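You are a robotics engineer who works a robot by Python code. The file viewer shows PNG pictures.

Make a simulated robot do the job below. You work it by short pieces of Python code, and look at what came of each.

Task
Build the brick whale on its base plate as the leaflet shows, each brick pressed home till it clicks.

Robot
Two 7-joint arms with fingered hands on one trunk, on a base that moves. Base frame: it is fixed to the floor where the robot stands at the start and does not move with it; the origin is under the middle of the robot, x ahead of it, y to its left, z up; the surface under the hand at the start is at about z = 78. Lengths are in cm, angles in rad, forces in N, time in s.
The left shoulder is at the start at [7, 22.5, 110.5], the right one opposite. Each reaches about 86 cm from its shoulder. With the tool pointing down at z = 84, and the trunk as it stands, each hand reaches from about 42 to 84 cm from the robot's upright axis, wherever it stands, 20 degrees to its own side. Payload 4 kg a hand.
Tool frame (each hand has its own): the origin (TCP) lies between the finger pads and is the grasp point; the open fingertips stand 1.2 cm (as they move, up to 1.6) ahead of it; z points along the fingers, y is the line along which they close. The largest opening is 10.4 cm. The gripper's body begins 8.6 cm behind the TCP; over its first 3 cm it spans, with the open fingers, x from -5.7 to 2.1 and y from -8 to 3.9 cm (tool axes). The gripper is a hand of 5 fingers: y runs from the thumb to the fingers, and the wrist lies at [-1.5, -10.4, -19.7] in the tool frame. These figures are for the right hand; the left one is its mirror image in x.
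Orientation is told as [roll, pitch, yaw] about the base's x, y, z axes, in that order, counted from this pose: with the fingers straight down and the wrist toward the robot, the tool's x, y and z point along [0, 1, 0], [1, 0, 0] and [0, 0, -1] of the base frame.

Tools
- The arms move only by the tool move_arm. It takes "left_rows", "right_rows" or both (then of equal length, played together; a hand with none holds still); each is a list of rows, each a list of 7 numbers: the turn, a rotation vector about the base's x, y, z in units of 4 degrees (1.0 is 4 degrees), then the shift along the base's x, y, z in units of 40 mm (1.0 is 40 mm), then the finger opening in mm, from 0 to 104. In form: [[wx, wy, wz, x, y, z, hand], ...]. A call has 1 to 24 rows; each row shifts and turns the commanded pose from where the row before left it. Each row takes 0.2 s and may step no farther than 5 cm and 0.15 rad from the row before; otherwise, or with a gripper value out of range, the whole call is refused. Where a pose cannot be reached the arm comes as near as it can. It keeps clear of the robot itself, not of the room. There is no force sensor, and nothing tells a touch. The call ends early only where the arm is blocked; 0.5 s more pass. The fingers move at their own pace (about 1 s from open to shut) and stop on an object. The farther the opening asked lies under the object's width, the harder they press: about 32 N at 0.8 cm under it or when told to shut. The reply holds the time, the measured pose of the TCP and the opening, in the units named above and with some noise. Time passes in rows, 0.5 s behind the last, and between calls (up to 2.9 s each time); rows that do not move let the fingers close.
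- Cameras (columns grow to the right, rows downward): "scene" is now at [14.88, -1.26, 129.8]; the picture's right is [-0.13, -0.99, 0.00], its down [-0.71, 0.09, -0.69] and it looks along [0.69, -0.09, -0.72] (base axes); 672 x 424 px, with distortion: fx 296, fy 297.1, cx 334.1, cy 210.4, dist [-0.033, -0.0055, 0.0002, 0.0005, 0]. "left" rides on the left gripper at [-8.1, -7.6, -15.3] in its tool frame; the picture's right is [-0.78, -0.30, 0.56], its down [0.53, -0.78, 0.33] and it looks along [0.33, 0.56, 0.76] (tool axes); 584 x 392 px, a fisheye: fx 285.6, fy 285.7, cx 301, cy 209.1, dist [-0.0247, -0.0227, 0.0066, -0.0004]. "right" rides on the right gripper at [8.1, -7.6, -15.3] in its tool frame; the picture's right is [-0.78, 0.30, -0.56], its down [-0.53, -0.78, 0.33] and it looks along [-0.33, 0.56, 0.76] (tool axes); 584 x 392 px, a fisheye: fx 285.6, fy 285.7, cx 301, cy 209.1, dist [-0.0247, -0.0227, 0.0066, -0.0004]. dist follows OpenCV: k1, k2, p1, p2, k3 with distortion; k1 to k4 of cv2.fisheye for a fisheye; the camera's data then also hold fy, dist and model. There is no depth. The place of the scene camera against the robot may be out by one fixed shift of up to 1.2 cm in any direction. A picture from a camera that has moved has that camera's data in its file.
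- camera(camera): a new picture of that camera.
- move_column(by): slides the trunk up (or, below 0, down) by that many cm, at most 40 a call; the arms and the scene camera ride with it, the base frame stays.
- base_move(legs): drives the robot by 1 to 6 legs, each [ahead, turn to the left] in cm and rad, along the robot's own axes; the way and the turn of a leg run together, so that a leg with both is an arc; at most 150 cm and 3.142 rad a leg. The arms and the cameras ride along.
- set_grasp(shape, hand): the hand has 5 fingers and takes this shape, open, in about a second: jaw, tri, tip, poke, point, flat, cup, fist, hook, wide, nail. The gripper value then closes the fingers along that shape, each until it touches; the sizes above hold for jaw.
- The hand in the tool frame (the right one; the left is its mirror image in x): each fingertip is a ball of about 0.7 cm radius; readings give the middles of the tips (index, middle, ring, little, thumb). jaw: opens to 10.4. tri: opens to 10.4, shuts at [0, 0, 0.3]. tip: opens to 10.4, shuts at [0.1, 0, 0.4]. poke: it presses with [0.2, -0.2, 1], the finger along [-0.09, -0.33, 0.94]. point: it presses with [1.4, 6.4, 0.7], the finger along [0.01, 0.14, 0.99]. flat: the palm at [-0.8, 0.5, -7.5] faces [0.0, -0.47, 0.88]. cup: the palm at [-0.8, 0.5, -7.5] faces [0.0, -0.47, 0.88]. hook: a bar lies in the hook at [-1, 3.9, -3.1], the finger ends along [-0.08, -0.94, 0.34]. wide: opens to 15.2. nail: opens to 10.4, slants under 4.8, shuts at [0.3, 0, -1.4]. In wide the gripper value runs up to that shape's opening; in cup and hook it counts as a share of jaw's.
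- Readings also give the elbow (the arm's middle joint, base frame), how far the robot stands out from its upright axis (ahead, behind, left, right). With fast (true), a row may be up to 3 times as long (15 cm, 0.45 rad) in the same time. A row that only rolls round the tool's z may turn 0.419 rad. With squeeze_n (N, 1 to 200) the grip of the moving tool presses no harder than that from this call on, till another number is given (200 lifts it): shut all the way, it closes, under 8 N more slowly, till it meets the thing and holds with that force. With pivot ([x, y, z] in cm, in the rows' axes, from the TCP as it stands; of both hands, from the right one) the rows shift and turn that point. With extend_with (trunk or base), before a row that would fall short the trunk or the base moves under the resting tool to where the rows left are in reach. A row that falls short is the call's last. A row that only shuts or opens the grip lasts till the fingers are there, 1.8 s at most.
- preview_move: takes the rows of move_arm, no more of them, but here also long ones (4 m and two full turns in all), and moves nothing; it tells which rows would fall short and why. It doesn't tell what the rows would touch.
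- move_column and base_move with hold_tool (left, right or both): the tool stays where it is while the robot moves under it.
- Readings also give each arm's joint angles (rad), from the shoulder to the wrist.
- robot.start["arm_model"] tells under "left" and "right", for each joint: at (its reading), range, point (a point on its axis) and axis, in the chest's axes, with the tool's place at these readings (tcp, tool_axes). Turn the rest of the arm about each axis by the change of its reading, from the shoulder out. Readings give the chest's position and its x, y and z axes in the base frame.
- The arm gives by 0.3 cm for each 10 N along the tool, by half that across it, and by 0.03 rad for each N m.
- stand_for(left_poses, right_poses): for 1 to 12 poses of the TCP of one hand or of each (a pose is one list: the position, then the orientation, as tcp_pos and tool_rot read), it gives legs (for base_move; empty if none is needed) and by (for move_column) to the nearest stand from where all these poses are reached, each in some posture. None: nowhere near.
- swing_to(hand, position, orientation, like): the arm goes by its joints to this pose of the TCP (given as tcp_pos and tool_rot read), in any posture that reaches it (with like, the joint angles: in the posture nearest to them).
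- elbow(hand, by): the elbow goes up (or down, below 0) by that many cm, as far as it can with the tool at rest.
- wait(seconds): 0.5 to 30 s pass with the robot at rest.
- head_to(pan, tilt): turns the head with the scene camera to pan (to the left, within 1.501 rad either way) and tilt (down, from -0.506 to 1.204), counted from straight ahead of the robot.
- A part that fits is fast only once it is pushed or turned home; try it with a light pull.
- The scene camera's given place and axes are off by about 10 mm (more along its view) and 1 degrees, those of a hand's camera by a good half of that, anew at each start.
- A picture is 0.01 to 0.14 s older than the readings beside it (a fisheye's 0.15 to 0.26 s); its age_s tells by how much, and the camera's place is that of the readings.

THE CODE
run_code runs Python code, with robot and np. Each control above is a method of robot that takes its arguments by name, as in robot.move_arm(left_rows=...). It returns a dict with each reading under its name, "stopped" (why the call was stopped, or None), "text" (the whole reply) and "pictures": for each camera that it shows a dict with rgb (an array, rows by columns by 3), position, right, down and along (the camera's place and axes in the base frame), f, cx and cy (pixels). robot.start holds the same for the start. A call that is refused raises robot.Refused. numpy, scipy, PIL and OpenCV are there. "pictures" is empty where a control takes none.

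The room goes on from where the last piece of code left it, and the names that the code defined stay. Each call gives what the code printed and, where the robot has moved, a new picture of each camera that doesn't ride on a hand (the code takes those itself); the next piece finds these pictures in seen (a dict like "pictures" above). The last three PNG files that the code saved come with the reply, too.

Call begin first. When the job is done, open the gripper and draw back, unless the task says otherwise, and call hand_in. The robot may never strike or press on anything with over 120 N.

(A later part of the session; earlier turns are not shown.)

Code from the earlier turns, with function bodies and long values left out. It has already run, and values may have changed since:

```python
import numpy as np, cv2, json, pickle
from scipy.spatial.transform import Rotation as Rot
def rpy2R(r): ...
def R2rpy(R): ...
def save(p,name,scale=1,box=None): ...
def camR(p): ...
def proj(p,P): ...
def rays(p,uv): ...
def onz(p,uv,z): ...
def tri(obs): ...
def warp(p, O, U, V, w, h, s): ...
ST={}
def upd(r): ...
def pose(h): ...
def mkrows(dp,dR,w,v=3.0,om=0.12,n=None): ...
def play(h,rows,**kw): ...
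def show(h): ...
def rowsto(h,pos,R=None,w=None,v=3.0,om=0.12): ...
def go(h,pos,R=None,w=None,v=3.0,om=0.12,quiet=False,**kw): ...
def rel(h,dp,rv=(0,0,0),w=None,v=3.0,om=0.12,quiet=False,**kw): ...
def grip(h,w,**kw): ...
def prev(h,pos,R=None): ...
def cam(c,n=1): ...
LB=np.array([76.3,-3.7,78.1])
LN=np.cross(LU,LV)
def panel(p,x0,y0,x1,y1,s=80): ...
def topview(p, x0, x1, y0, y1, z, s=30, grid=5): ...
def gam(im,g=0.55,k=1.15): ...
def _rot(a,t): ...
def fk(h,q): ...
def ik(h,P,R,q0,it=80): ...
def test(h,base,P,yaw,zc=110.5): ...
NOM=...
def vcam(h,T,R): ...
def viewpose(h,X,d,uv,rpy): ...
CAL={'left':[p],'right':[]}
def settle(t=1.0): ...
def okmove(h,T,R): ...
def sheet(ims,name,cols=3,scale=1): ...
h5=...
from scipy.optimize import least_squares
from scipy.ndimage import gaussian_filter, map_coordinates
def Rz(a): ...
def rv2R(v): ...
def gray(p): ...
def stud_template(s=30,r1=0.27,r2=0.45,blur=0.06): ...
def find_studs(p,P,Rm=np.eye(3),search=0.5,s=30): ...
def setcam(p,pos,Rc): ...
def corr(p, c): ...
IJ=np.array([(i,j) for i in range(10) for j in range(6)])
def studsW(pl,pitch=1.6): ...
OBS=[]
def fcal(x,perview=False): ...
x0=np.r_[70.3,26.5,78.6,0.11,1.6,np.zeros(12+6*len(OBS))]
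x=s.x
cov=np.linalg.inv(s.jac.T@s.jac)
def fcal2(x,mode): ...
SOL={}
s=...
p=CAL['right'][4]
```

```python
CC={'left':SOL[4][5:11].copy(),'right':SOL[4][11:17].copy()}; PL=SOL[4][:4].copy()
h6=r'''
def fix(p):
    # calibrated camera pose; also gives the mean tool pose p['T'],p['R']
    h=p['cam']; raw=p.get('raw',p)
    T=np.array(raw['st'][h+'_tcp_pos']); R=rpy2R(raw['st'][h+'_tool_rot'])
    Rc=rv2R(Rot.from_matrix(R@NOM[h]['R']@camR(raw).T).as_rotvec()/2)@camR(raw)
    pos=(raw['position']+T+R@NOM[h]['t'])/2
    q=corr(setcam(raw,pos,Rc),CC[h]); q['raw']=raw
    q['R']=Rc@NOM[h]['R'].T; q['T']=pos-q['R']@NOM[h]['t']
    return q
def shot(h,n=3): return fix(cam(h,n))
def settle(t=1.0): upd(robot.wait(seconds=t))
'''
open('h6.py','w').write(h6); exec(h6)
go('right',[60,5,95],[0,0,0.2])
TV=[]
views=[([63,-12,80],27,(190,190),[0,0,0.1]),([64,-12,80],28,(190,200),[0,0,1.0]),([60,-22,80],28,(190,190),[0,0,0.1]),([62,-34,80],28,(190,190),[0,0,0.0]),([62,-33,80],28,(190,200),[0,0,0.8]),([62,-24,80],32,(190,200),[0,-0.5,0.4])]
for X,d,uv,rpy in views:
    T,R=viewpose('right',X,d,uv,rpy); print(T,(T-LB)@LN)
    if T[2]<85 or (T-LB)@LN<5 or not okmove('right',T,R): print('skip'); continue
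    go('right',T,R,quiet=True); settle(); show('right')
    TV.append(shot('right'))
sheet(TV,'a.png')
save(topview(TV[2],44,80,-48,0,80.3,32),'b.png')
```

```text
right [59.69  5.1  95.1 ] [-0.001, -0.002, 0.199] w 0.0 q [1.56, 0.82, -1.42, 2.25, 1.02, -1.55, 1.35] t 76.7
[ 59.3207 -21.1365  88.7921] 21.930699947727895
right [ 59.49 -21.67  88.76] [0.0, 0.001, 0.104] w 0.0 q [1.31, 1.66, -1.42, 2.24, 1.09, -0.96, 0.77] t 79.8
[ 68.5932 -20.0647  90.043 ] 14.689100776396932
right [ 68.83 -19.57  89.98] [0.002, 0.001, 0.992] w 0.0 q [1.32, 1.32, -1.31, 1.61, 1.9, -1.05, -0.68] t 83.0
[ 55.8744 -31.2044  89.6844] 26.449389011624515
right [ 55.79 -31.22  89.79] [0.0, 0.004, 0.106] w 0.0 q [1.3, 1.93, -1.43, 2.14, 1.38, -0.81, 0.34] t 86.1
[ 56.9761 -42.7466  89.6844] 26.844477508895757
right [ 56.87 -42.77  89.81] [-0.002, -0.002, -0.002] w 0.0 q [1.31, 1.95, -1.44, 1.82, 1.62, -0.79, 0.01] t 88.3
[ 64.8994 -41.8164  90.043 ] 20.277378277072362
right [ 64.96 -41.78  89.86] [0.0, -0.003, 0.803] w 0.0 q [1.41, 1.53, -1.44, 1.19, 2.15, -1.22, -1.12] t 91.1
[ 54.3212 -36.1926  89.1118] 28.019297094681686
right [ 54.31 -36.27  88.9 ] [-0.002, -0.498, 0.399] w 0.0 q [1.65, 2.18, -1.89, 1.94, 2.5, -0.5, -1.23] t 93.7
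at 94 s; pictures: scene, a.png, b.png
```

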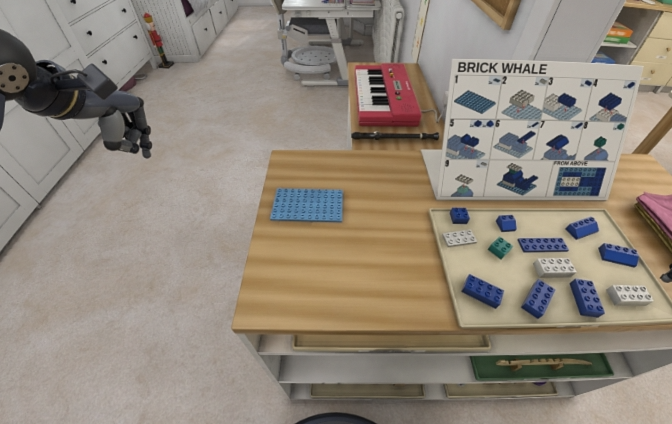

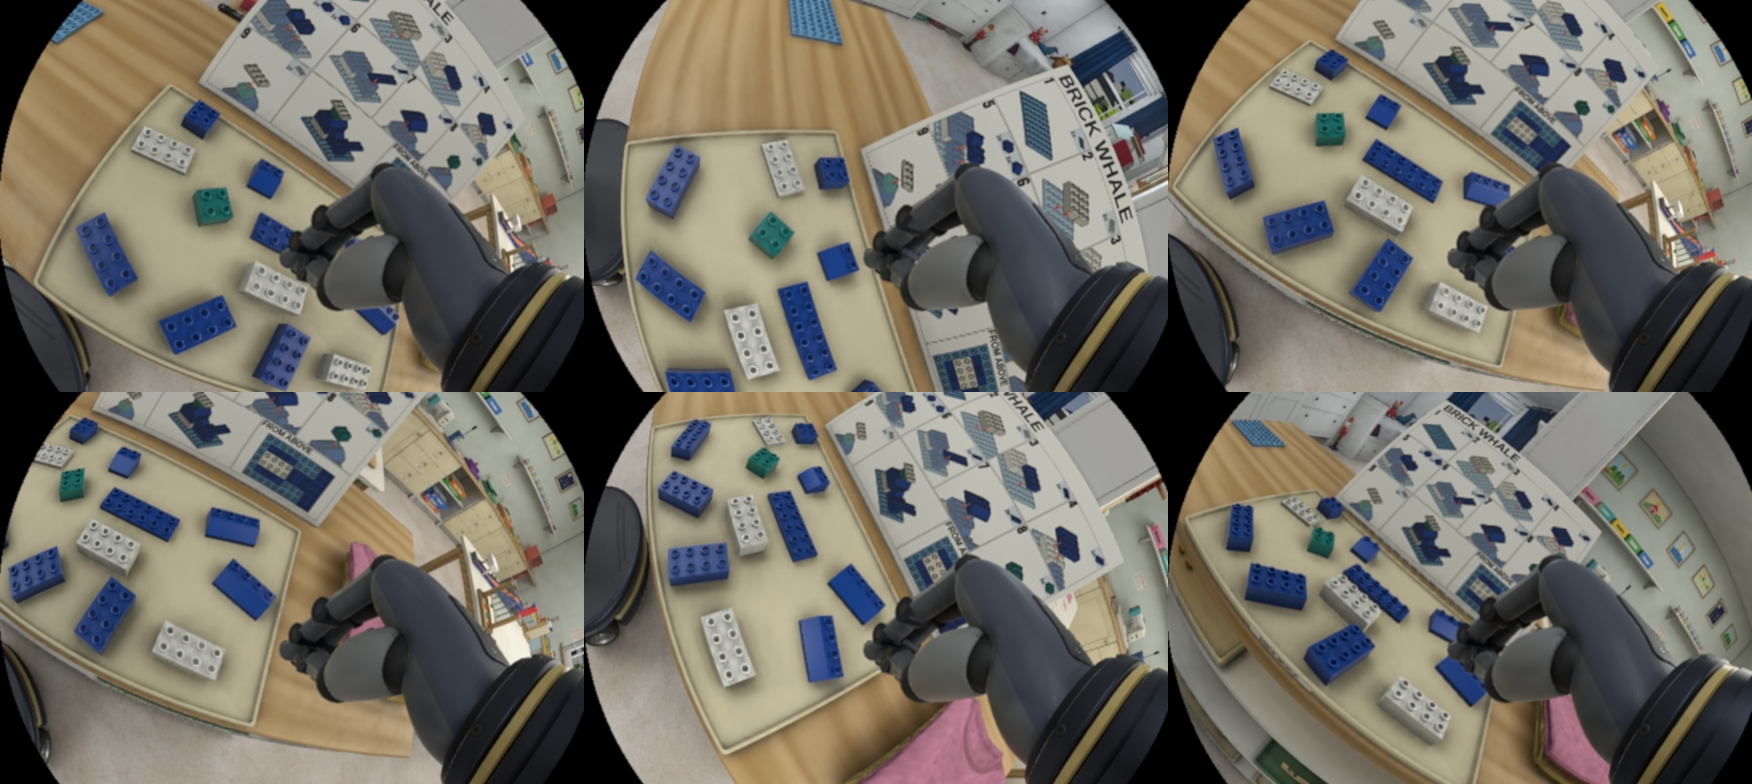

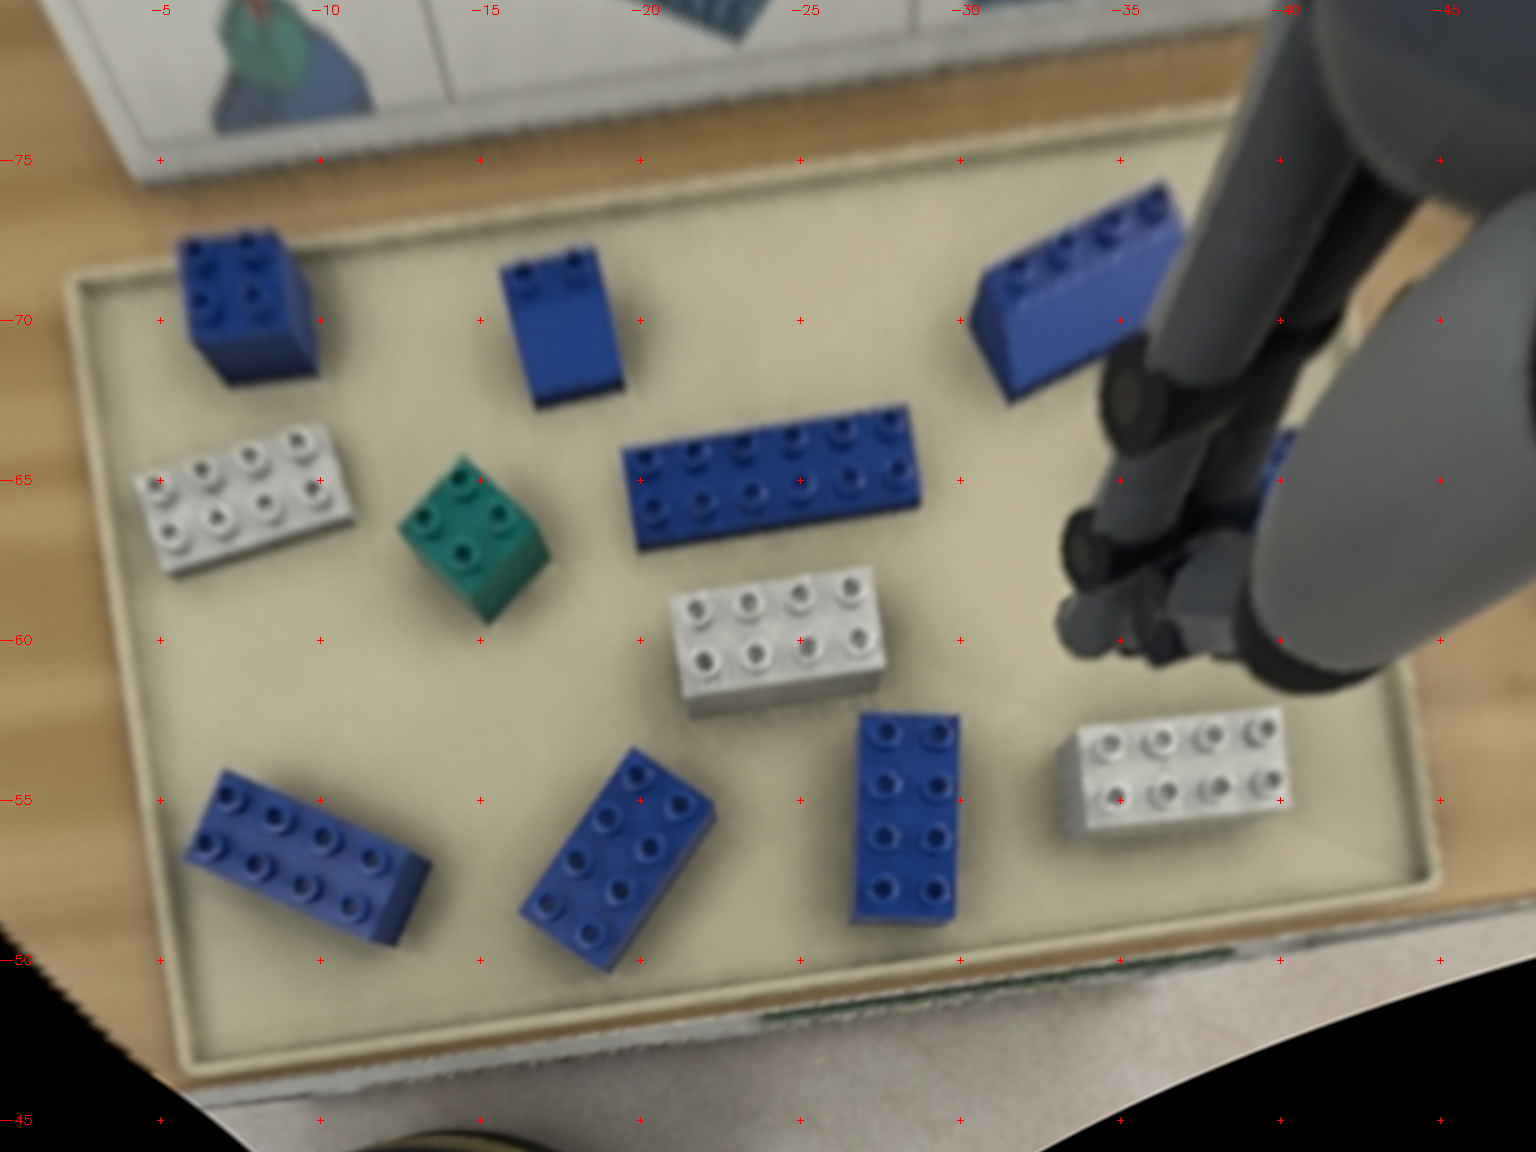

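```python
h7=r'''
DIM=dict(H=1.92,Hp=0.64,Hb=0.64,hs=0.40,h0=0.35,gap=0.02,rs=0.48)
class Part:
    def __init__(s,name,nx,ny,kind,t,yaw=0,R=None):
        s.name=name;s.nx=nx;s.ny=ny;s.kind=kind;s.t=np.array(t,float);s.R=Rz(yaw) if R is None else R
    def copy(s): return Part(s.name,s.nx,s.ny,s.kind,s.t.copy(),R=s.R.copy())
    def h(s,D=None):
        D=D or DIM; return D['Hp'] if s.kind=='plate' else D['Hb'] if s.kind=='base' else D['H']
    def yaw(s): return np.arctan2(s.R[1,0],s.R[0,0])
    def geom(s,D=None):
        D=D or DIM; a=s.nx*0.8-D['gap']; b=s.ny*0.8-D['gap']; h=s.h(D)
        prof=[(-b,0),(b,0),(b,h),(0,h),(-b,D['h0'])] if s.kind=='slope' else [(-b,0),(b,0),(b,h),(-b,h)]
        n=len(prof); V=np.array([(x,y,z) for x in(-a,a) for y,z in prof])
        E=[(k,(k+1)%n) for k in range(n)]+[(n+k,n+(k+1)%n) for k in range(n)]+[(k,n+k) for k in range(n)]
        pl=[(-1,0,0,a),(1,0,0,a)]
        for k in range(n):
            (y0,z0),(y1,z1)=prof[k],prof[(k+1)%n]; nn=np.array([z1-z0,-(y1-y0)]); nn/=np.linalg.norm(nn); pl.append((0,nn[0],nn[1],nn[0]*y0+nn[1]*z0))
        return V,np.array(E),np.array(pl,float)
    def studs(s,D=None):
        D=D or DIM
        return np.array([((i-(s.nx-1)/2)*1.6,(j-(s.ny-1)/2)*1.6,s.h(D)+D['hs']) for i in range(s.nx) for j in range(s.ny) if not(s.kind=='slope' and j==0)])
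    def W(s,L): return np.asarray(L)@s.R.T+s.t
    def __repr__(s):
        e=Rot.from_matrix(s.R).as_euler('xyz'); return '%s t=[%.3f %.3f %.3f] rpy=[%.3f %.3f %.3f]'%(s.name,*s.t,*e)
def hidden(C,P,parts,eps=0.04,studs=True):
    hid=np.zeros(len(P),bool)
    for pt in parts:
        o=(P-pt.t)@pt.R; d=(C-P)@pt.R; d/=np.linalg.norm(d,axis=1)[:,None]
        V,E,pl=pt.geom(); den=d@pl[:,:3].T; num=(pl[:,3]-eps)-o@pl[:,:3].T
        with np.errstate(all='ignore'): tt=num/den
        t0=np.where(den<0,tt,-1e9).max(1); t1=np.where(den>0,tt,1e9).min(1)
        hid|=(t1>np.maximum(t0,0))
        if studs:
            S=pt.studs(); zt=S[0,2]-0.03; zb=pt.h()
            with np.errstate(all='ignore'):
                for z in np.linspace(zb+0.02,zt,5):
                    tz=(z-o[:,2])/d[:,2]; q=o[:,:2]+tz[:,None]*d[:,:2]
                    hid|=(tz>0.02)&(np.linalg.norm(q[:,None]-S[None,:,:2],axis=2).min(1)<DIM['rs']+0.08)
    return hid
def edge_samples(p,pt,parts,step=0.22,margin=0.25):
    V,E,pl=pt.geom(); I=[];A=[]
    for k,(a,b) in enumerate(E):
        L=np.linalg.norm(V[a]-V[b])
        if L<2*margin+0.05: continue
        for f in np.linspace(margin/L,1-margin/L,max(2,int((L-2*margin)/step)+1)): I.append(k);A.append(f)
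    I=np.array(I);A=np.array(A); L=V[E[I,0]]*(1-A[:,None])+V[E[I,1]]*A[:,None]
    P=pt.W(L); ok=~hidden(np.array(p['position']),P,parts)
    uv=proj(p,P); d=V[E[I,1]]-V[E[I,0]]; d/=np.linalg.norm(d,axis=1)[:,None]
    tg=proj(p,pt.W(L+0.05*d))-uv; ln=np.linalg.norm(tg,axis=1); tg/=ln[:,None]+1e-9
    H,W=p['rgb'].shape[:2]
    ok&=(uv[:,0]>5)&(uv[:,0]<W-6)&(uv[:,1]>5)&(uv[:,1]<H-6)&(ln>0.05*3)
    if p['model']=='fisheye': ok&=np.hypot(uv[:,0]-p['cx'],uv[:,1]-p['cy'])<280
    return I[ok],A[ok],uv[ok],np.c_[-tg[:,1],tg[:,0]][ok]
def inmask(p,uv):
    m=p.get('mask')
    if m is None: return np.zeros(len(uv),bool)
    return m[np.clip(uv[:,1].round().astype(int),0,m.shape[0]-1),np.clip(uv[:,0].round().astype(int),0,m.shape[1]-1)]>0
def measure(p,pt,parts,srch=2.5,ssr=0.3,thr=3.0,sthr=0.07,edges=True):
    I,A,uv,N=edge_samples(p,pt,parts)
    o=dict(I=I[:0],A=A[:0],uv=uv[:0],N=N[:0],w=A[:0])
    if len(I) and edges:
        if 'f32' not in p: p['f32']=p['rgb'].astype(np.float32)
        ts=np.arange(-srch-0.75,srch+0.76,0.25); Tg=np.c_[N[:,1],-N[:,0]]; pr=0
        for k in(-1,0,1):
            m=(uv[:,None]+k*Tg[:,None]+ts[None,:,None]*N[:,None]).astype(np.float32)
            pr=pr+cv2.remap(p['f32'],m[...,0],m[...,1],cv2.INTER_CUBIC)/3
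        g=np.linalg.norm(pr[:,4:]-pr[:,:-4],axis=2); tg=ts[2:-2]
        lm=np.zeros_like(g,bool); lm[:,1:-1]=(g[:,1:-1]>=g[:,:-2])&(g[:,1:-1]>g[:,2:])
        k=np.argmax(lm*g*np.exp(-0.5*(tg/srch)**2),1); r=np.arange(len(k)); ok=lm[r,k]&(g[r,k]>thr); k=np.clip(k,1,g.shape[1]-2)
        with np.errstate(all='ignore'): dk=np.nan_to_num(0.5*(g[r,k-1]-g[r,k+1])/(g[r,k-1]-2*g[r,k]+g[r,k+1]))
        m=uv+(tg[k]+0.25*dk)[:,None]*N; ok&=~inmask(p,m)
        # leave out edges that lie too near another one in the picture
        dd=uv[:,None]-uv[None]; near=(np.linalg.norm(dd,axis=2)<3.0)&(I[:,None]!=I[None])
        w=np.clip(g[r,k]/20,0.2,1)*np.where(near.any(1),0.3,1)
        o=dict(I=I[ok],A=A[ok],uv=m[ok],N=N[ok],w=w[ok])
    S=pt.studs(); P=pt.W(S); C=np.array(p['position']); ok=np.ones(len(S),bool)
    for dx,dy in((0,0),(.45,0),(-.45,0),(0,.45),(0,-.45)): ok&=~hidden(C,pt.W(S+[dx,dy,0.01]),parts,studs=False)
    v=C-P; ok&=(v@pt.R[:,2])/np.linalg.norm(v,axis=1)>0.4
    u=proj(p,P); H,W=p['rgb'].shape[:2]; ok&=(u[:,0]>8)&(u[:,0]<W-9)&(u[:,1]>8)&(u[:,1]<H-9)&~inmask(p,u)
    if p['model']=='fisheye': ok&=np.hypot(u[:,0]-p['cx'],u[:,1]-p['cy'])<275
    K=np.nonzero(ok)[0]; o['K']=K[:0]; o['suv']=np.zeros((0,2))
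    if len(K):
        su,sc=find_studs(p,P[K],pt.R,ssr); o['K']=K[sc>sthr]; o['suv']=su[sc>sthr]
    return o
def resid(p,pt,o,D=None,ws=2.0):
    V,E,pl=pt.geom(D); r=[]
    if len(o['I']):
        L=V[E[o['I'],0]]*(1-o['A'][:,None])+V[E[o['I'],1]]*o['A'][:,None]
        r.append(((proj(p,pt.W(L))-o['uv'])*o['N']).sum(1)*o['w'])
    if len(o['K']): r.append(ws*(proj(p,pt.W(pt.studs(D)[o['K']]))-o['suv']).ravel())
    return np.concatenate(r) if r else np.zeros(0)
def overlay(p,draw,parts=None,scale=6,pad=14,box=None,obs=None,g=0.7,lines=True):
    parts=parts or draw
    if box is None:
        u=np.vstack([proj(p,q.W(q.geom()[0])) for q in draw]); H,W=p['rgb'].shape[:2]
        box=(int(max(0,u[:,0].min()-pad)),int(max(0,u[:,1].min()-pad)),int(min(W,u[:,0].max()+pad)),int(min(H,u[:,1].max()+pad)))
    im=cv2.resize(gam(p['rgb'],g,1.1)[box[1]:box[3],box[0]:box[2]],None,fx=scale,fy=scale,interpolation=cv2.INTER_CUBIC)
    cv=lambda u:tuple(int(round(a)) for a in (np.asarray(u)-box[:2]+0.5)*scale-0.5)
    if lines:
      for q in draw:
        I,A,uv,N=edge_samples(p,q,parts,0.15,0.0)
        for u in uv: cv2.circle(im,cv(u),1,(255,40,40),-1)
        P=q.W(q.studs()); ok=~hidden(np.array(p['position']),P+[0,0,.01],parts,studs=False)
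        for u in proj(p,P)[ok]: cv2.drawMarker(im,cv(u),(255,255,0),cv2.MARKER_CROSS,6,1)
    for o in obs or []:
        for u in np.vstack([o['uv'],o['suv']]): cv2.circle(im,cv(u),1,(0,255,0),-1)
    return im
def fit_planar(pics,pt,parts,sched=((5,.6),(3,.4),(2,.3)),zfree=False):
    for sr,ss in sched:
        O=[measure(p,pt,parts,sr,ss) for p in pics]; t0=pt.t.copy();R0_=pt.R.copy()
        def f(x):
            pt.t=t0+[x[0],x[1],x[3] if zfree else 0]; pt.R=Rz(x[2])@R0_
            return np.concatenate([resid(p,pt,o) for p,o in zip(pics,O)]+[x*0.01])
        s=least_squares(f,np.zeros(4),loss='cauchy',f_scale=sr/5); f(s.x)
    return np.median(np.abs(s.fun)),len(s.fun)
def sheet(ims,name,cols=3,scale=1):
    ims=[i['rgb'] if isinstance(i,dict) else i for i in ims]
    H=max(i.shape[0] for i in ims);W=max(i.shape[1] for i in ims); rows=-(-len(ims)//cols)
    S=np.zeros((rows*H,cols*W,3),np.uint8)
    for k,i in enumerate(ims): S[k//cols*H:k//cols*H+i.shape[0],k%cols*W:k%cols*W+i.shape[1]]=i
    save(S,name,scale)
'''
open('h7.py','w').write(h7); exec(h7)
hm=np.zeros((392,584),np.uint8); cv2.fillPoly(hm,[np.array([(274,255),(305,205),(372,158),(410,160),(500,255),(584,255),(584,392),(430,392),(425,335),(400,315),(325,318),(290,285)],np.int32)],1)
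for p in TV: p['mask']=hm
ZT=78.5
hp=-np.pi/2
TR={}
for n,nx,k,x,y,a in[('W1',4,'brick',55.9,-36.7,hp+0.09),('W2',4,'brick',60.3,-24.4,hp+0.13),('B1',4,'brick',53.2,-9.6,hp-0.42),('B2',4,'brick',53.1,-19.2,-0.6),('B3',4,'brick',54.5,-28.3,-0.02),
  ('b22',2,'brick',71.1,-7.4,hp+0.08),('s22',2,'slope',70.3,-17.5,hp+0.2),('S1',4,'slope',71.3,-34.3,hp+0.48),('S2',4,'slope',64.9,-38.8,hp-0.1),('G',2,'brick',63.6,-14.7,0.78),('P6',6,'plate',65.5,-24.5,hp+0.16),('P4',4,'plate',64.8,-7.7,hp+0.3)]:
    TR[n]=Part(n,nx,2,k,[x,y,ZT],a)
parts=list(TR.values())
for pt in parts: print(fit_planar(TV,pt,parts,zfree=True),pt)
save(overlay(TV[2],parts,scale=4),'a.png'); save(overlay(TV[5],parts,scale=5),'b.png')
```

```text
(np.float64(0.20822235646341852), 674) W1 t=[56.017 -37.024 78.325] rpy=[0.000 0.000 -1.469]
(np.float64(0.23129039681877867), 847) W2 t=[60.260 -24.307 78.379] rpy=[0.000 0.000 -1.425]
(np.float64(0.3864195281233611), 690) B1 t=[53.332 -9.337 78.406] rpy=[0.000 0.000 -1.998]
(np.float64(0.3387572277364281), 764) B2 t=[53.170 -19.268 78.484] rpy=[0.000 0.000 -0.608]
(np.float64(0.32235592009434166), 794) B3 t=[54.486 -28.451 78.606] rpy=[0.000 0.000 -0.027]
(np.float64(0.24672410428841074), 543) b22 t=[70.918 -7.463 78.611] rpy=[0.000 0.000 -1.446]
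(np.float64(0.23106502810357646), 557) s22 t=[70.241 -17.577 78.700] rpy=[0.000 0.000 -1.350]
(np.float64(0.22116486334033264), 451) S1 t=[71.504 -34.250 78.456] rpy=[0.000 0.000 -1.100]
(np.float64(0.17572712349104197), 429) S2 t=[65.128 -39.130 78.564] rpy=[0.000 0.000 -1.718]
(np.float64(0.27311096584108396), 586) G t=[63.494 -14.705 78.599] rpy=[0.000 0.000 0.820]
(np.float64(0.2624240611034162), 977) P6 t=[66.109 -24.200 78.377] rpy=[0.000 0.000 -1.412]
(np.float64(0.1867331987467136), 677) P4 t=[65.342 -6.826 78.374] rpy=[0.000 0.000 -1.269]
at 94 s; pictures: a.png, b.png
```

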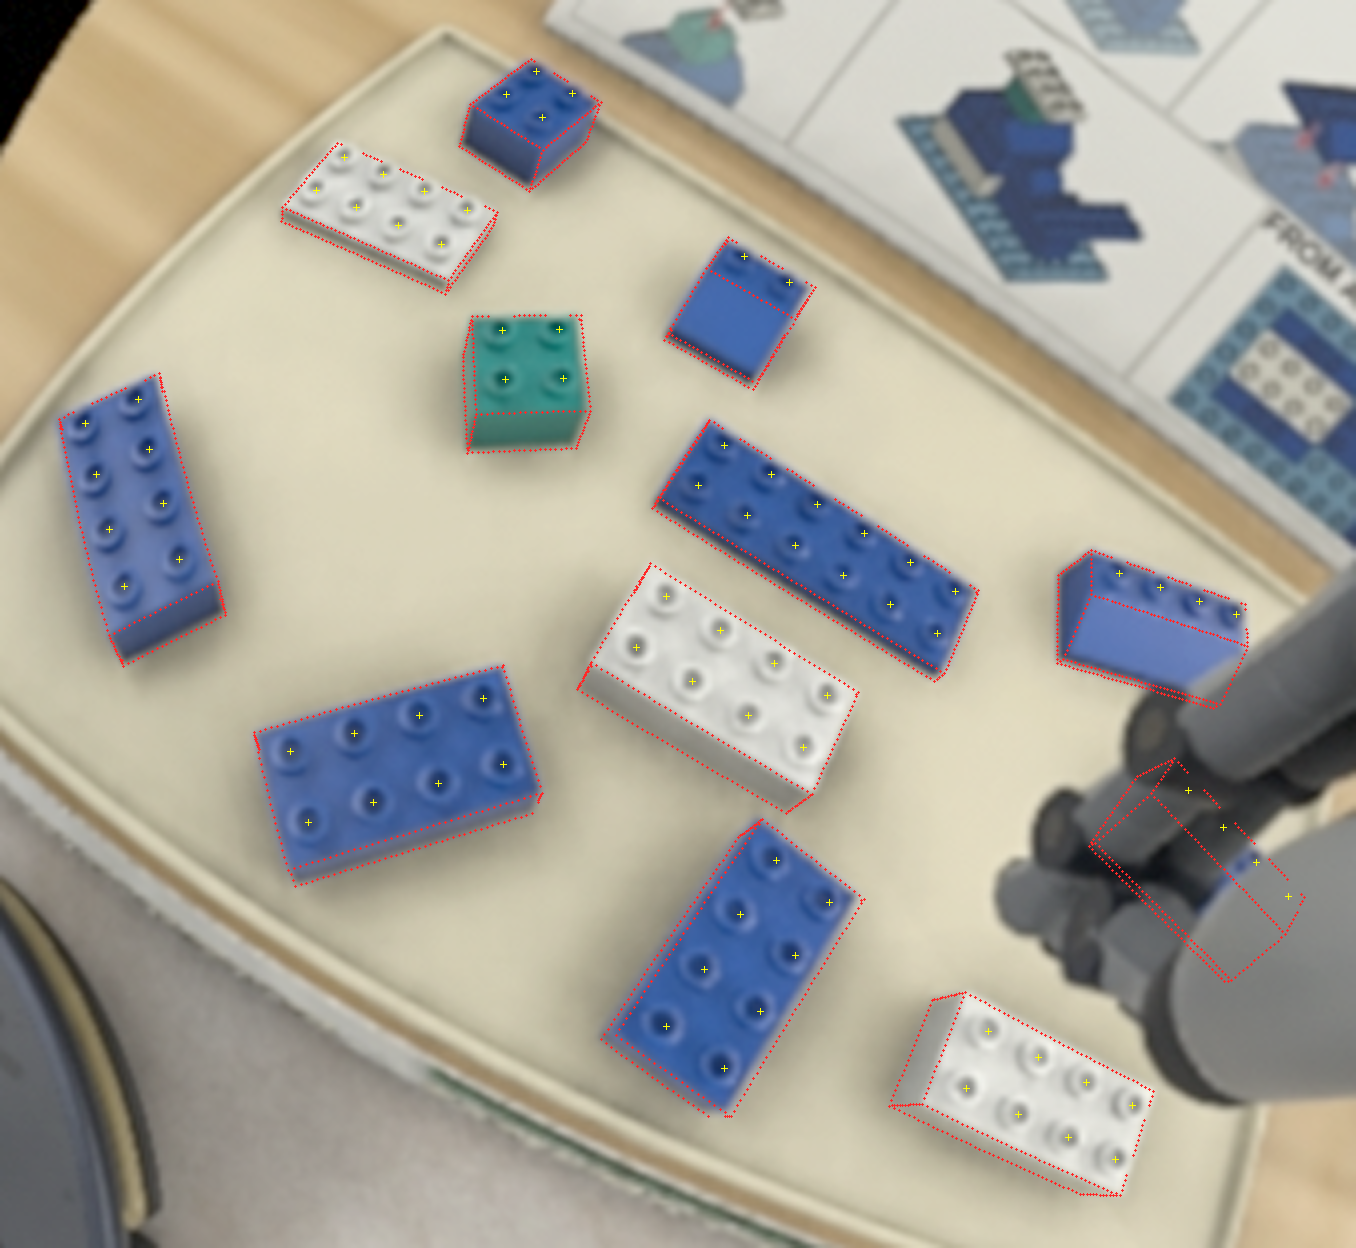

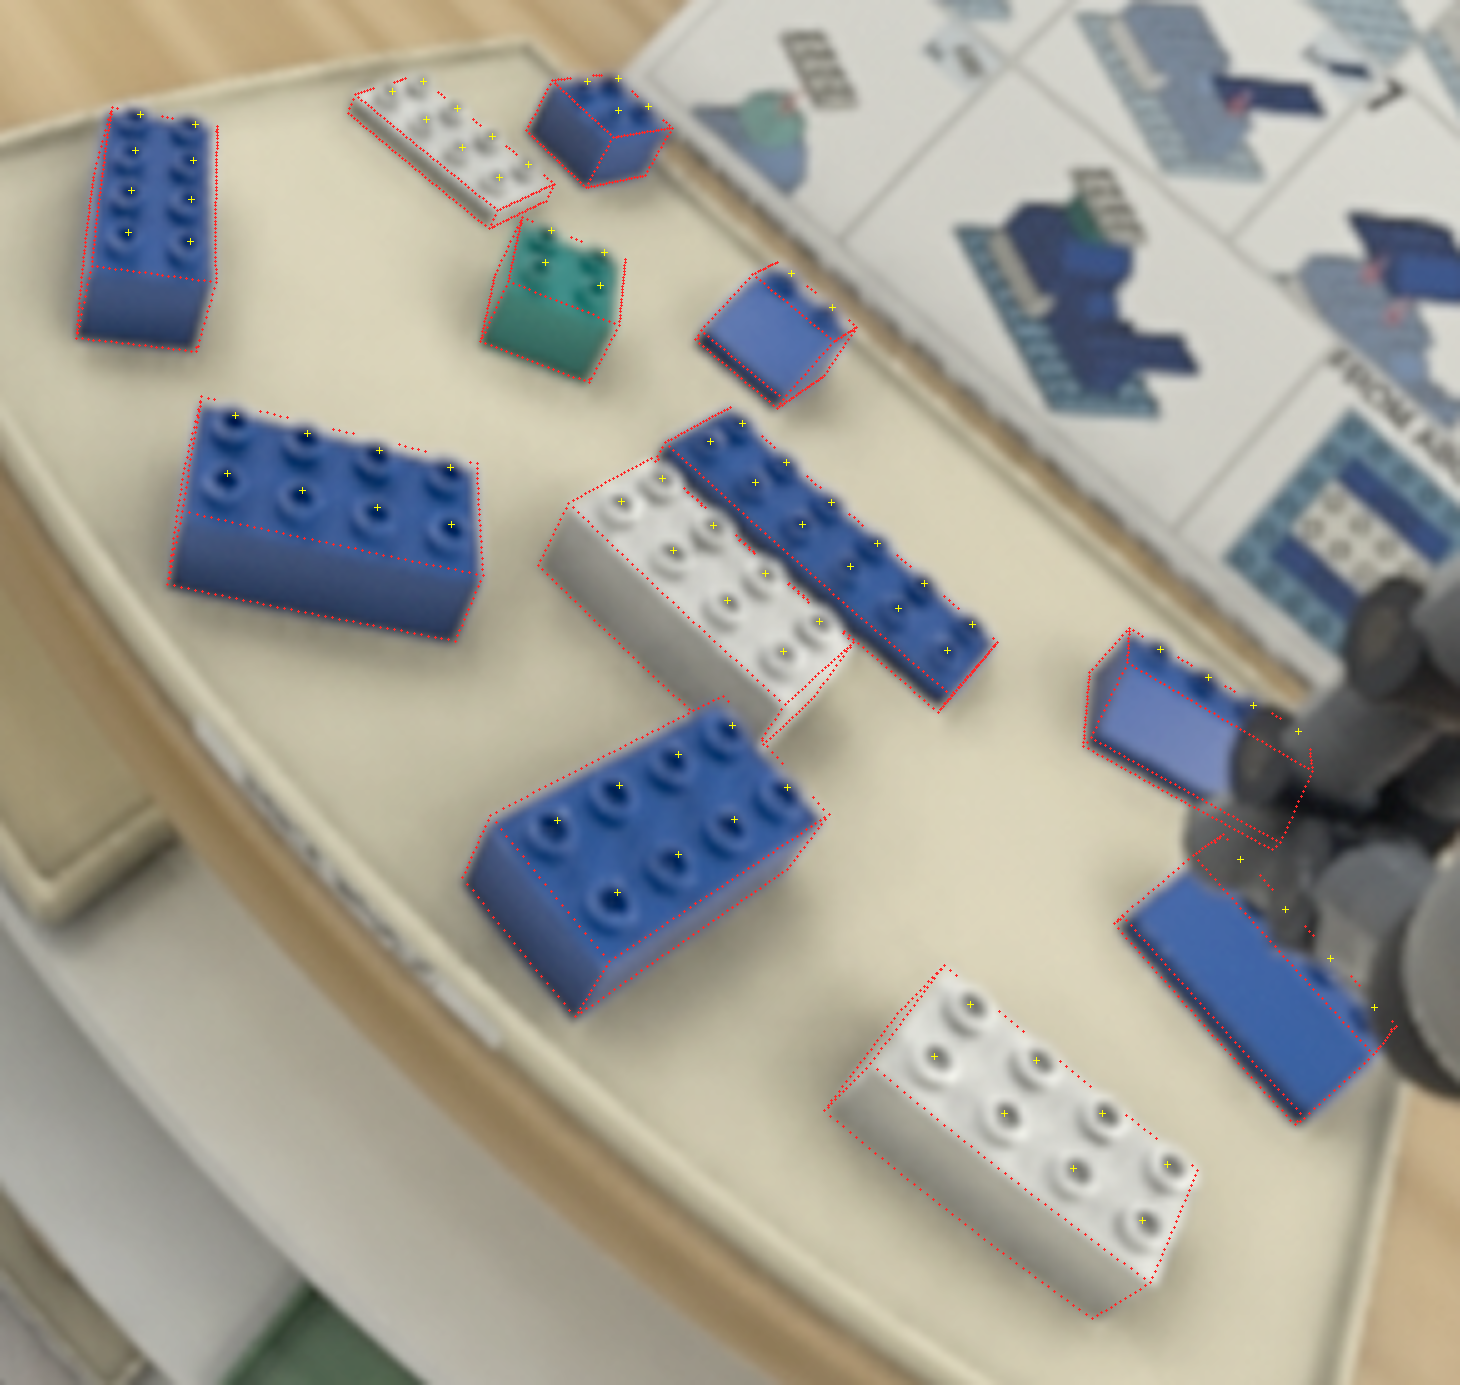

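```python
def nudge(p,d):
    T=p['T']; dR=rv2R(d[3:6]); q=setcam(p,T+dR@(p['position']-T)+d[:3],dR@camR(p)); q['T']=T+d[:3]; q['R']=dR@p['R']; return q
keys=['H','Hp','hs','h0','gap']
for pt in parts: pt.t[2]=78.5
DV=np.zeros((len(TV),6))
for it in range(2):
    cur=[nudge(p,d) for p,d in zip(TV,DV)]
    O=[[measure(p,pt,parts,2,.3) for pt in parts] for p in cur]
    def f(x):
        D=dict(DIM); D.update(zip(keys,x[:5])); r=[]
        for k,pt in enumerate(parts): pt.t=np.r_[x[6+3*k:8+3*k],x[5]]; pt.R=Rz(x[8+3*k])
        dv=x[42:].reshape(-1,6)
        for p,d,oo in zip(TV,dv,O):
            q=nudge(p,d); r+=[resid(q,pt,o,D) for pt,o in zip(parts,oo)]; r.append(np.r_[d[:3]/0.06,d[3:]/0.002]*0.4)
        return np.concatenate(r)
    x0=np.r_[[DIM[k] for k in keys],parts[0].t[2],np.ravel([[pt.t[0],pt.t[1],pt.yaw()] for pt in parts]),DV.ravel()]
    s=least_squares(f,x0,loss='soft_l1',f_scale=0.4,x_scale='jac',max_nfev=12); f(s.x)
    DIM.update(zip(keys,s.x[:5])); DV=s.x[42:].reshape(-1,6); print(DIM,s.x[5],np.median(np.abs(s.fun)))
print(DV)
for pt in parts: print(pt)
BASE=Part('base',10,6,'base',[PL[0],PL[1],PL[2]-DIM['hs']-DIM['Hb']],PL[3]-np.pi/2)
dv=SOL[4][17:].reshape(-1,6)
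cur=[nudge(fix(p),d) for (h,p,uv,ok),d in zip(OBS,dv)]
for it in range(2):
    O=[measure(p,BASE,[BASE],2,.3) for p in cur]
    def f(x):
        D=dict(DIM); D.update(zip(['Hb','hs','gap'],x[:3])); BASE.t[2]=x[3]
        return np.concatenate([resid(p,BASE,o,D) for p,o in zip(cur,O)])
    s=least_squares(f,[DIM['Hb'],DIM['hs'],DIM['gap'],BASE.t[2]],loss='soft_l1',f_scale=0.4); f(s.x); print(s.x,np.median(np.abs(s.fun))); DIM['Hb']=s.x[0]; BASE.t[2]=PL[2]-DIM['hs']-DIM['Hb']
save(overlay(cur[11],[BASE],scale=7),'a.png')
```

```text
{'H': np.float64(1.8265381376346603), 'Hp': np.float64(0.5258923020878259), 'Hb': 0.64, 'hs': np.float64(0.5152946250481711), 'h0': np.float64(0.10808800147887367), 'gap': np.float64(0.03867502344818339), 'rs': 0.48} 78.60929919312817 0.1255286148338205
{'H': np.float64(1.8234479383031026), 'Hp': np.float64(0.5236028201476222), 'Hb': 0.64, 'hs': np.float64(0.5159956429341138), 'h0': np.float64(0.05094658517914658), 'gap': np.float64(0.03857749661624786), 'rs': 0.48} 78.61828940454876 0.11462799429069861
[[-0.0349  0.0643 -0.035   0.0002  0.0023  0.0002]
 [-0.1342  0.0212  0.0176 -0.0028 -0.001  -0.0004]
 [ 0.0095 -0.1     0.0309 -0.0009  0.003  -0.0003]
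 [ 0.0531 -0.0504 -0.0049  0.0014  0.0033  0.0003]
 [-0.02   -0.0054 -0.104   0.0002  0.0006 -0.0009]
 [ 0.1349  0.0371  0.0609  0.0013  0.002  -0.0009]]
W1 t=[55.957 -37.024 78.618] rpy=[0.000 0.000 -1.469]
W2 t=[60.173 -24.394 78.618] rpy=[0.000 0.000 -1.425]
B1 t=[53.272 -9.434 78.618] rpy=[0.000 0.000 -1.985]
B2 t=[53.166 -19.358 78.618] rpy=[0.000 0.000 -0.607]
B3 t=[54.480 -28.442 78.618] rpy=[0.000 0.000 -0.026]
b22 t=[70.895 -7.494 78.618] rpy=[0.000 0.000 -1.447]
s22 t=[70.295 -17.563 78.618] rpy=[0.000 0.000 -1.357]
S1 t=[71.426 -34.277 78.618] rpy=[0.000 0.000 -1.102]
S2 t=[65.103 -39.145 78.618] rpy=[0.000 0.000 -1.720]
G t=[63.469 -14.725 78.618] rpy=[0.000 0.000 0.823]
P6 t=[65.984 -24.238 78.618] rpy=[0.000 0.000 -1.415]
P4 t=[65.226 -6.967 78.618] rpy=[0.000 0.000 -1.272]
[ 0.5106  0.4942  0.0143 78.2342] 0.12680177877936671
[ 0.5036  0.4945  0.0142 78.241 ] 0.12691861127680681
at 94 s; pictures: a.png
```

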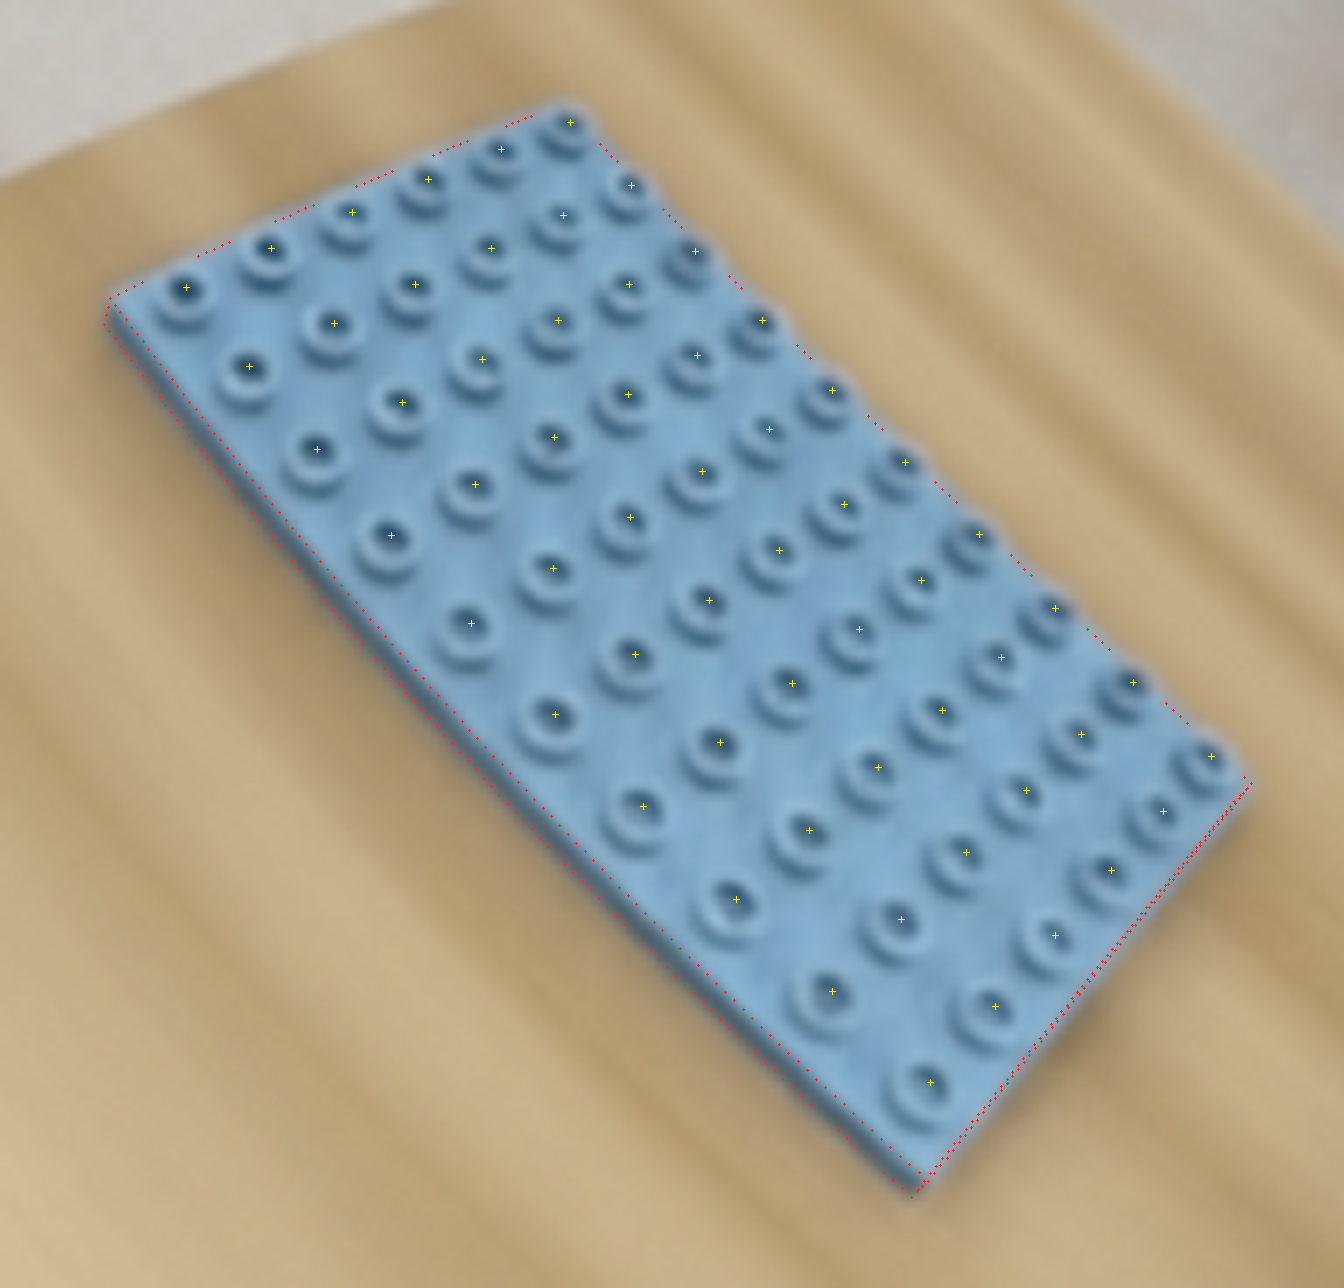

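```python
DIM.update(H=1.92,Hp=0.64,Hb=0.64,hs=0.46,h0=0.42,gap=0.035,bev=0.04)
def geom(s,D=None):
    D=D or DIM; a=s.nx*0.8-D['gap']; b=s.ny*0.8-D['gap']; h=s.h(D)-D['bev']; z0=D['bev']
    prof=[(-b,z0),(b,z0),(b,h),(0,h),(-b,D['h0'])] if s.kind=='slope' else [(-b,z0),(b,z0),(b,h),(-b,h)]
    n=len(prof); V=np.array([(x,y,z) for x in(-a,a) for y,z in prof])
    E=[(k,(k+1)%n) for k in range(n)]+[(n+k,n+(k+1)%n) for k in range(n)]+[(k,n+k) for k in range(n)]
    pl=[(-1,0,0,a),(1,0,0,a)]
    for k in range(n):
        (y0,z0),(y1,z1)=prof[k],prof[(k+1)%n]; nn=np.array([z1-z0,-(y1-y0)]); nn/=np.linalg.norm(nn); pl.append((0,nn[0],nn[1],nn[0]*y0+nn[1]*z0))
    return V,np.array(E),np.array(pl,float)
Part.geom=geom
ZT=78.57
for pt in parts: pt.t[2]=ZT
BASE.t[2]=PL[2]-DIM['hs']-DIM['Hb']; print(BASE)
np.set_printoptions(precision=2)
def ikw(h,T,R,q0=None):
    A=np.array(ST['chest axes']).T; c=np.array(ST['chest position'])
    q,err,mg,pts=ik(h,A.T@(np.asarray(T)-c),A.T@R,ST[h+'_joint angles'] if q0 is None else q0,50)
    return q,err,mg,pts@A.T+c
X=np.array([70.2,28,80.5])
for rpy in[(0,-0.9,-0.5),(0,-0.9,-0.9),(0,-1.1,-0.9),(0,-0.8,-1.3),(-0.5,-0.6,-0.9),(-0.8,-0.3,-0.9)]:
  for uv in[(430,170),(470,230)]:
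    T,R=viewpose('left',X,23,uv,rpy); c=vcam('left',T,R); q,err,mg,pts=ikw('left',T,R); d=c['position']-X
    print(rpy,uv,'T',T,'cam',c['position'],'el %.0f az %.0f'%(np.degrees(np.arcsin(d[2]/23)),np.degrees(np.arctan2(d[1],d[0]))),'wr',pts[5],'elb',pts[3],round(err,1),round(mg,2))
```

```text
base t=[70.311 26.553 78.139] rpy=[0.000 0.000 -1.457]
(0, -0.9, -0.5) (430, 170) T [70.29 40.19 81.05] cam [51.74 41.09 84.61] el 10 az 145 wr [51.76 52.03 85.13] elb [24.68 62.59 96.08] 0.0 0.94
(0, -0.9, -0.5) (470, 230) T [71.93 39.58 86.45] cam [53.39 40.49 90.01] el 24 az 143 wr [53.4  51.42 90.53] elb [25.86 63.3  98.59] 0.0 0.88
(0, -0.9, -0.9) (430, 170) T [75.03 39.19 81.05] cam [58.3  47.25 84.61] el 10 az 122 wr [62.57 57.31 85.13] elb [32.93 48.12 86.38] 0.0 0.74
(0, -0.9, -0.9) (470, 230) T [76.31 37.99 86.45] cam [59.58 46.05 90.01] el 24 az 120 wr [63.85 56.11 90.53] elb [33.8  48.85 87.51] 0.0 0.77
(0, -1.1, -0.9) (430, 170) T [75.03 39.19 79.89] cam [58.07 47.54 80.06] el -1 az 122 wr [62.34 57.6  79.53] elb [34.54 45.53 86.32] 0.0 0.64
(0, -1.1, -0.9) (470, 230) T [75.62 38.86 85.53] cam [58.66 47.2  85.7 ] el 13 az 121 wr [62.93 57.27 85.17] elb [33.97 46.09 86.12] 0.0 0.67
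(0, -0.8, -1.3) (430, 170) T [79.03 36.35 81.62] cam [66.87 49.86 86.83] el 16 az 99 wr [71.29 55.99 89.39] elb [ 44.51  45.1  100.75] 4.1 0.0
(0, -0.8, -1.3) (470, 230) T [79.88 34.24 86.82] cam [67.72 47.75 92.03] el 30 az 97 wr [72.86 54.27 93.93] elb [43.21 46.1  98.28] 3.2 0.35
(-0.5, -0.6, -0.9) (430, 170) T [78.1  36.95 77.99] cam [68.3  49.67 87.98] el 19 az 95 wr [70.81 55.77 87.89] elb [44.26 44.95 99.85] 5.5 0.01
(-0.5, -0.6, -0.9) (470, 230) T [81.18 34.98 82.33] cam [71.38 47.69 92.33] el 31 az 87 wr [73.03 53.64 92.03] elb [ 45.34  43.8  102.11] 6.2 0.0
(-0.8, -0.3, -0.9) (430, 170) T [77.71 36.18 75.44] cam [74.35 48.99 88.93] el 22 az 79 wr [71.69 53.7  89.13] elb [42.6  46.1  96.94] 11.4 0.3
(-0.8, -0.3, -0.9) (470, 230) T [81.91 33.49 78.16] cam [78.54 46.3  91.65] el 29 az 65 wr [73.77 50.69 91.36] elb [ 45.26  42.71 100.77] 13.5 0.07
at 94 s; pictures: none, as the robot has not moved
```

```python
T,R=viewpose('left',X,25,(480,225),(0,-0.9,-0.7)); print(T,vcam('left',T,R)['position'])
LOBS=(T,R)
if okmove('left',T+[0,0,4],R):
    go('left',T+[0,0,4],R); go('left',T,R); settle()
pl_=shot('left'); save(pl_,'a.png',2); save(overlay(pl_,[BASE],scale=6),'b.png')
```

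```text
[73.76 40.99 87.35] [55.76 45.56 90.9 ]
left [73.61 41.14 91.69] [0.0, -0.899, -0.699] w 0.0 q [0.55, 0.63, -0.27, 1.46, 1.91, -0.75, -1.1] t 96.1
left [73.59 41.15 87.31] [0.0, -0.898, -0.697] w 0.0 q [0.5, 0.57, -0.24, 1.38, 1.93, -0.77, -1.24] t 96.9
at 98 s; pictures: scene, a.png, b.png
```

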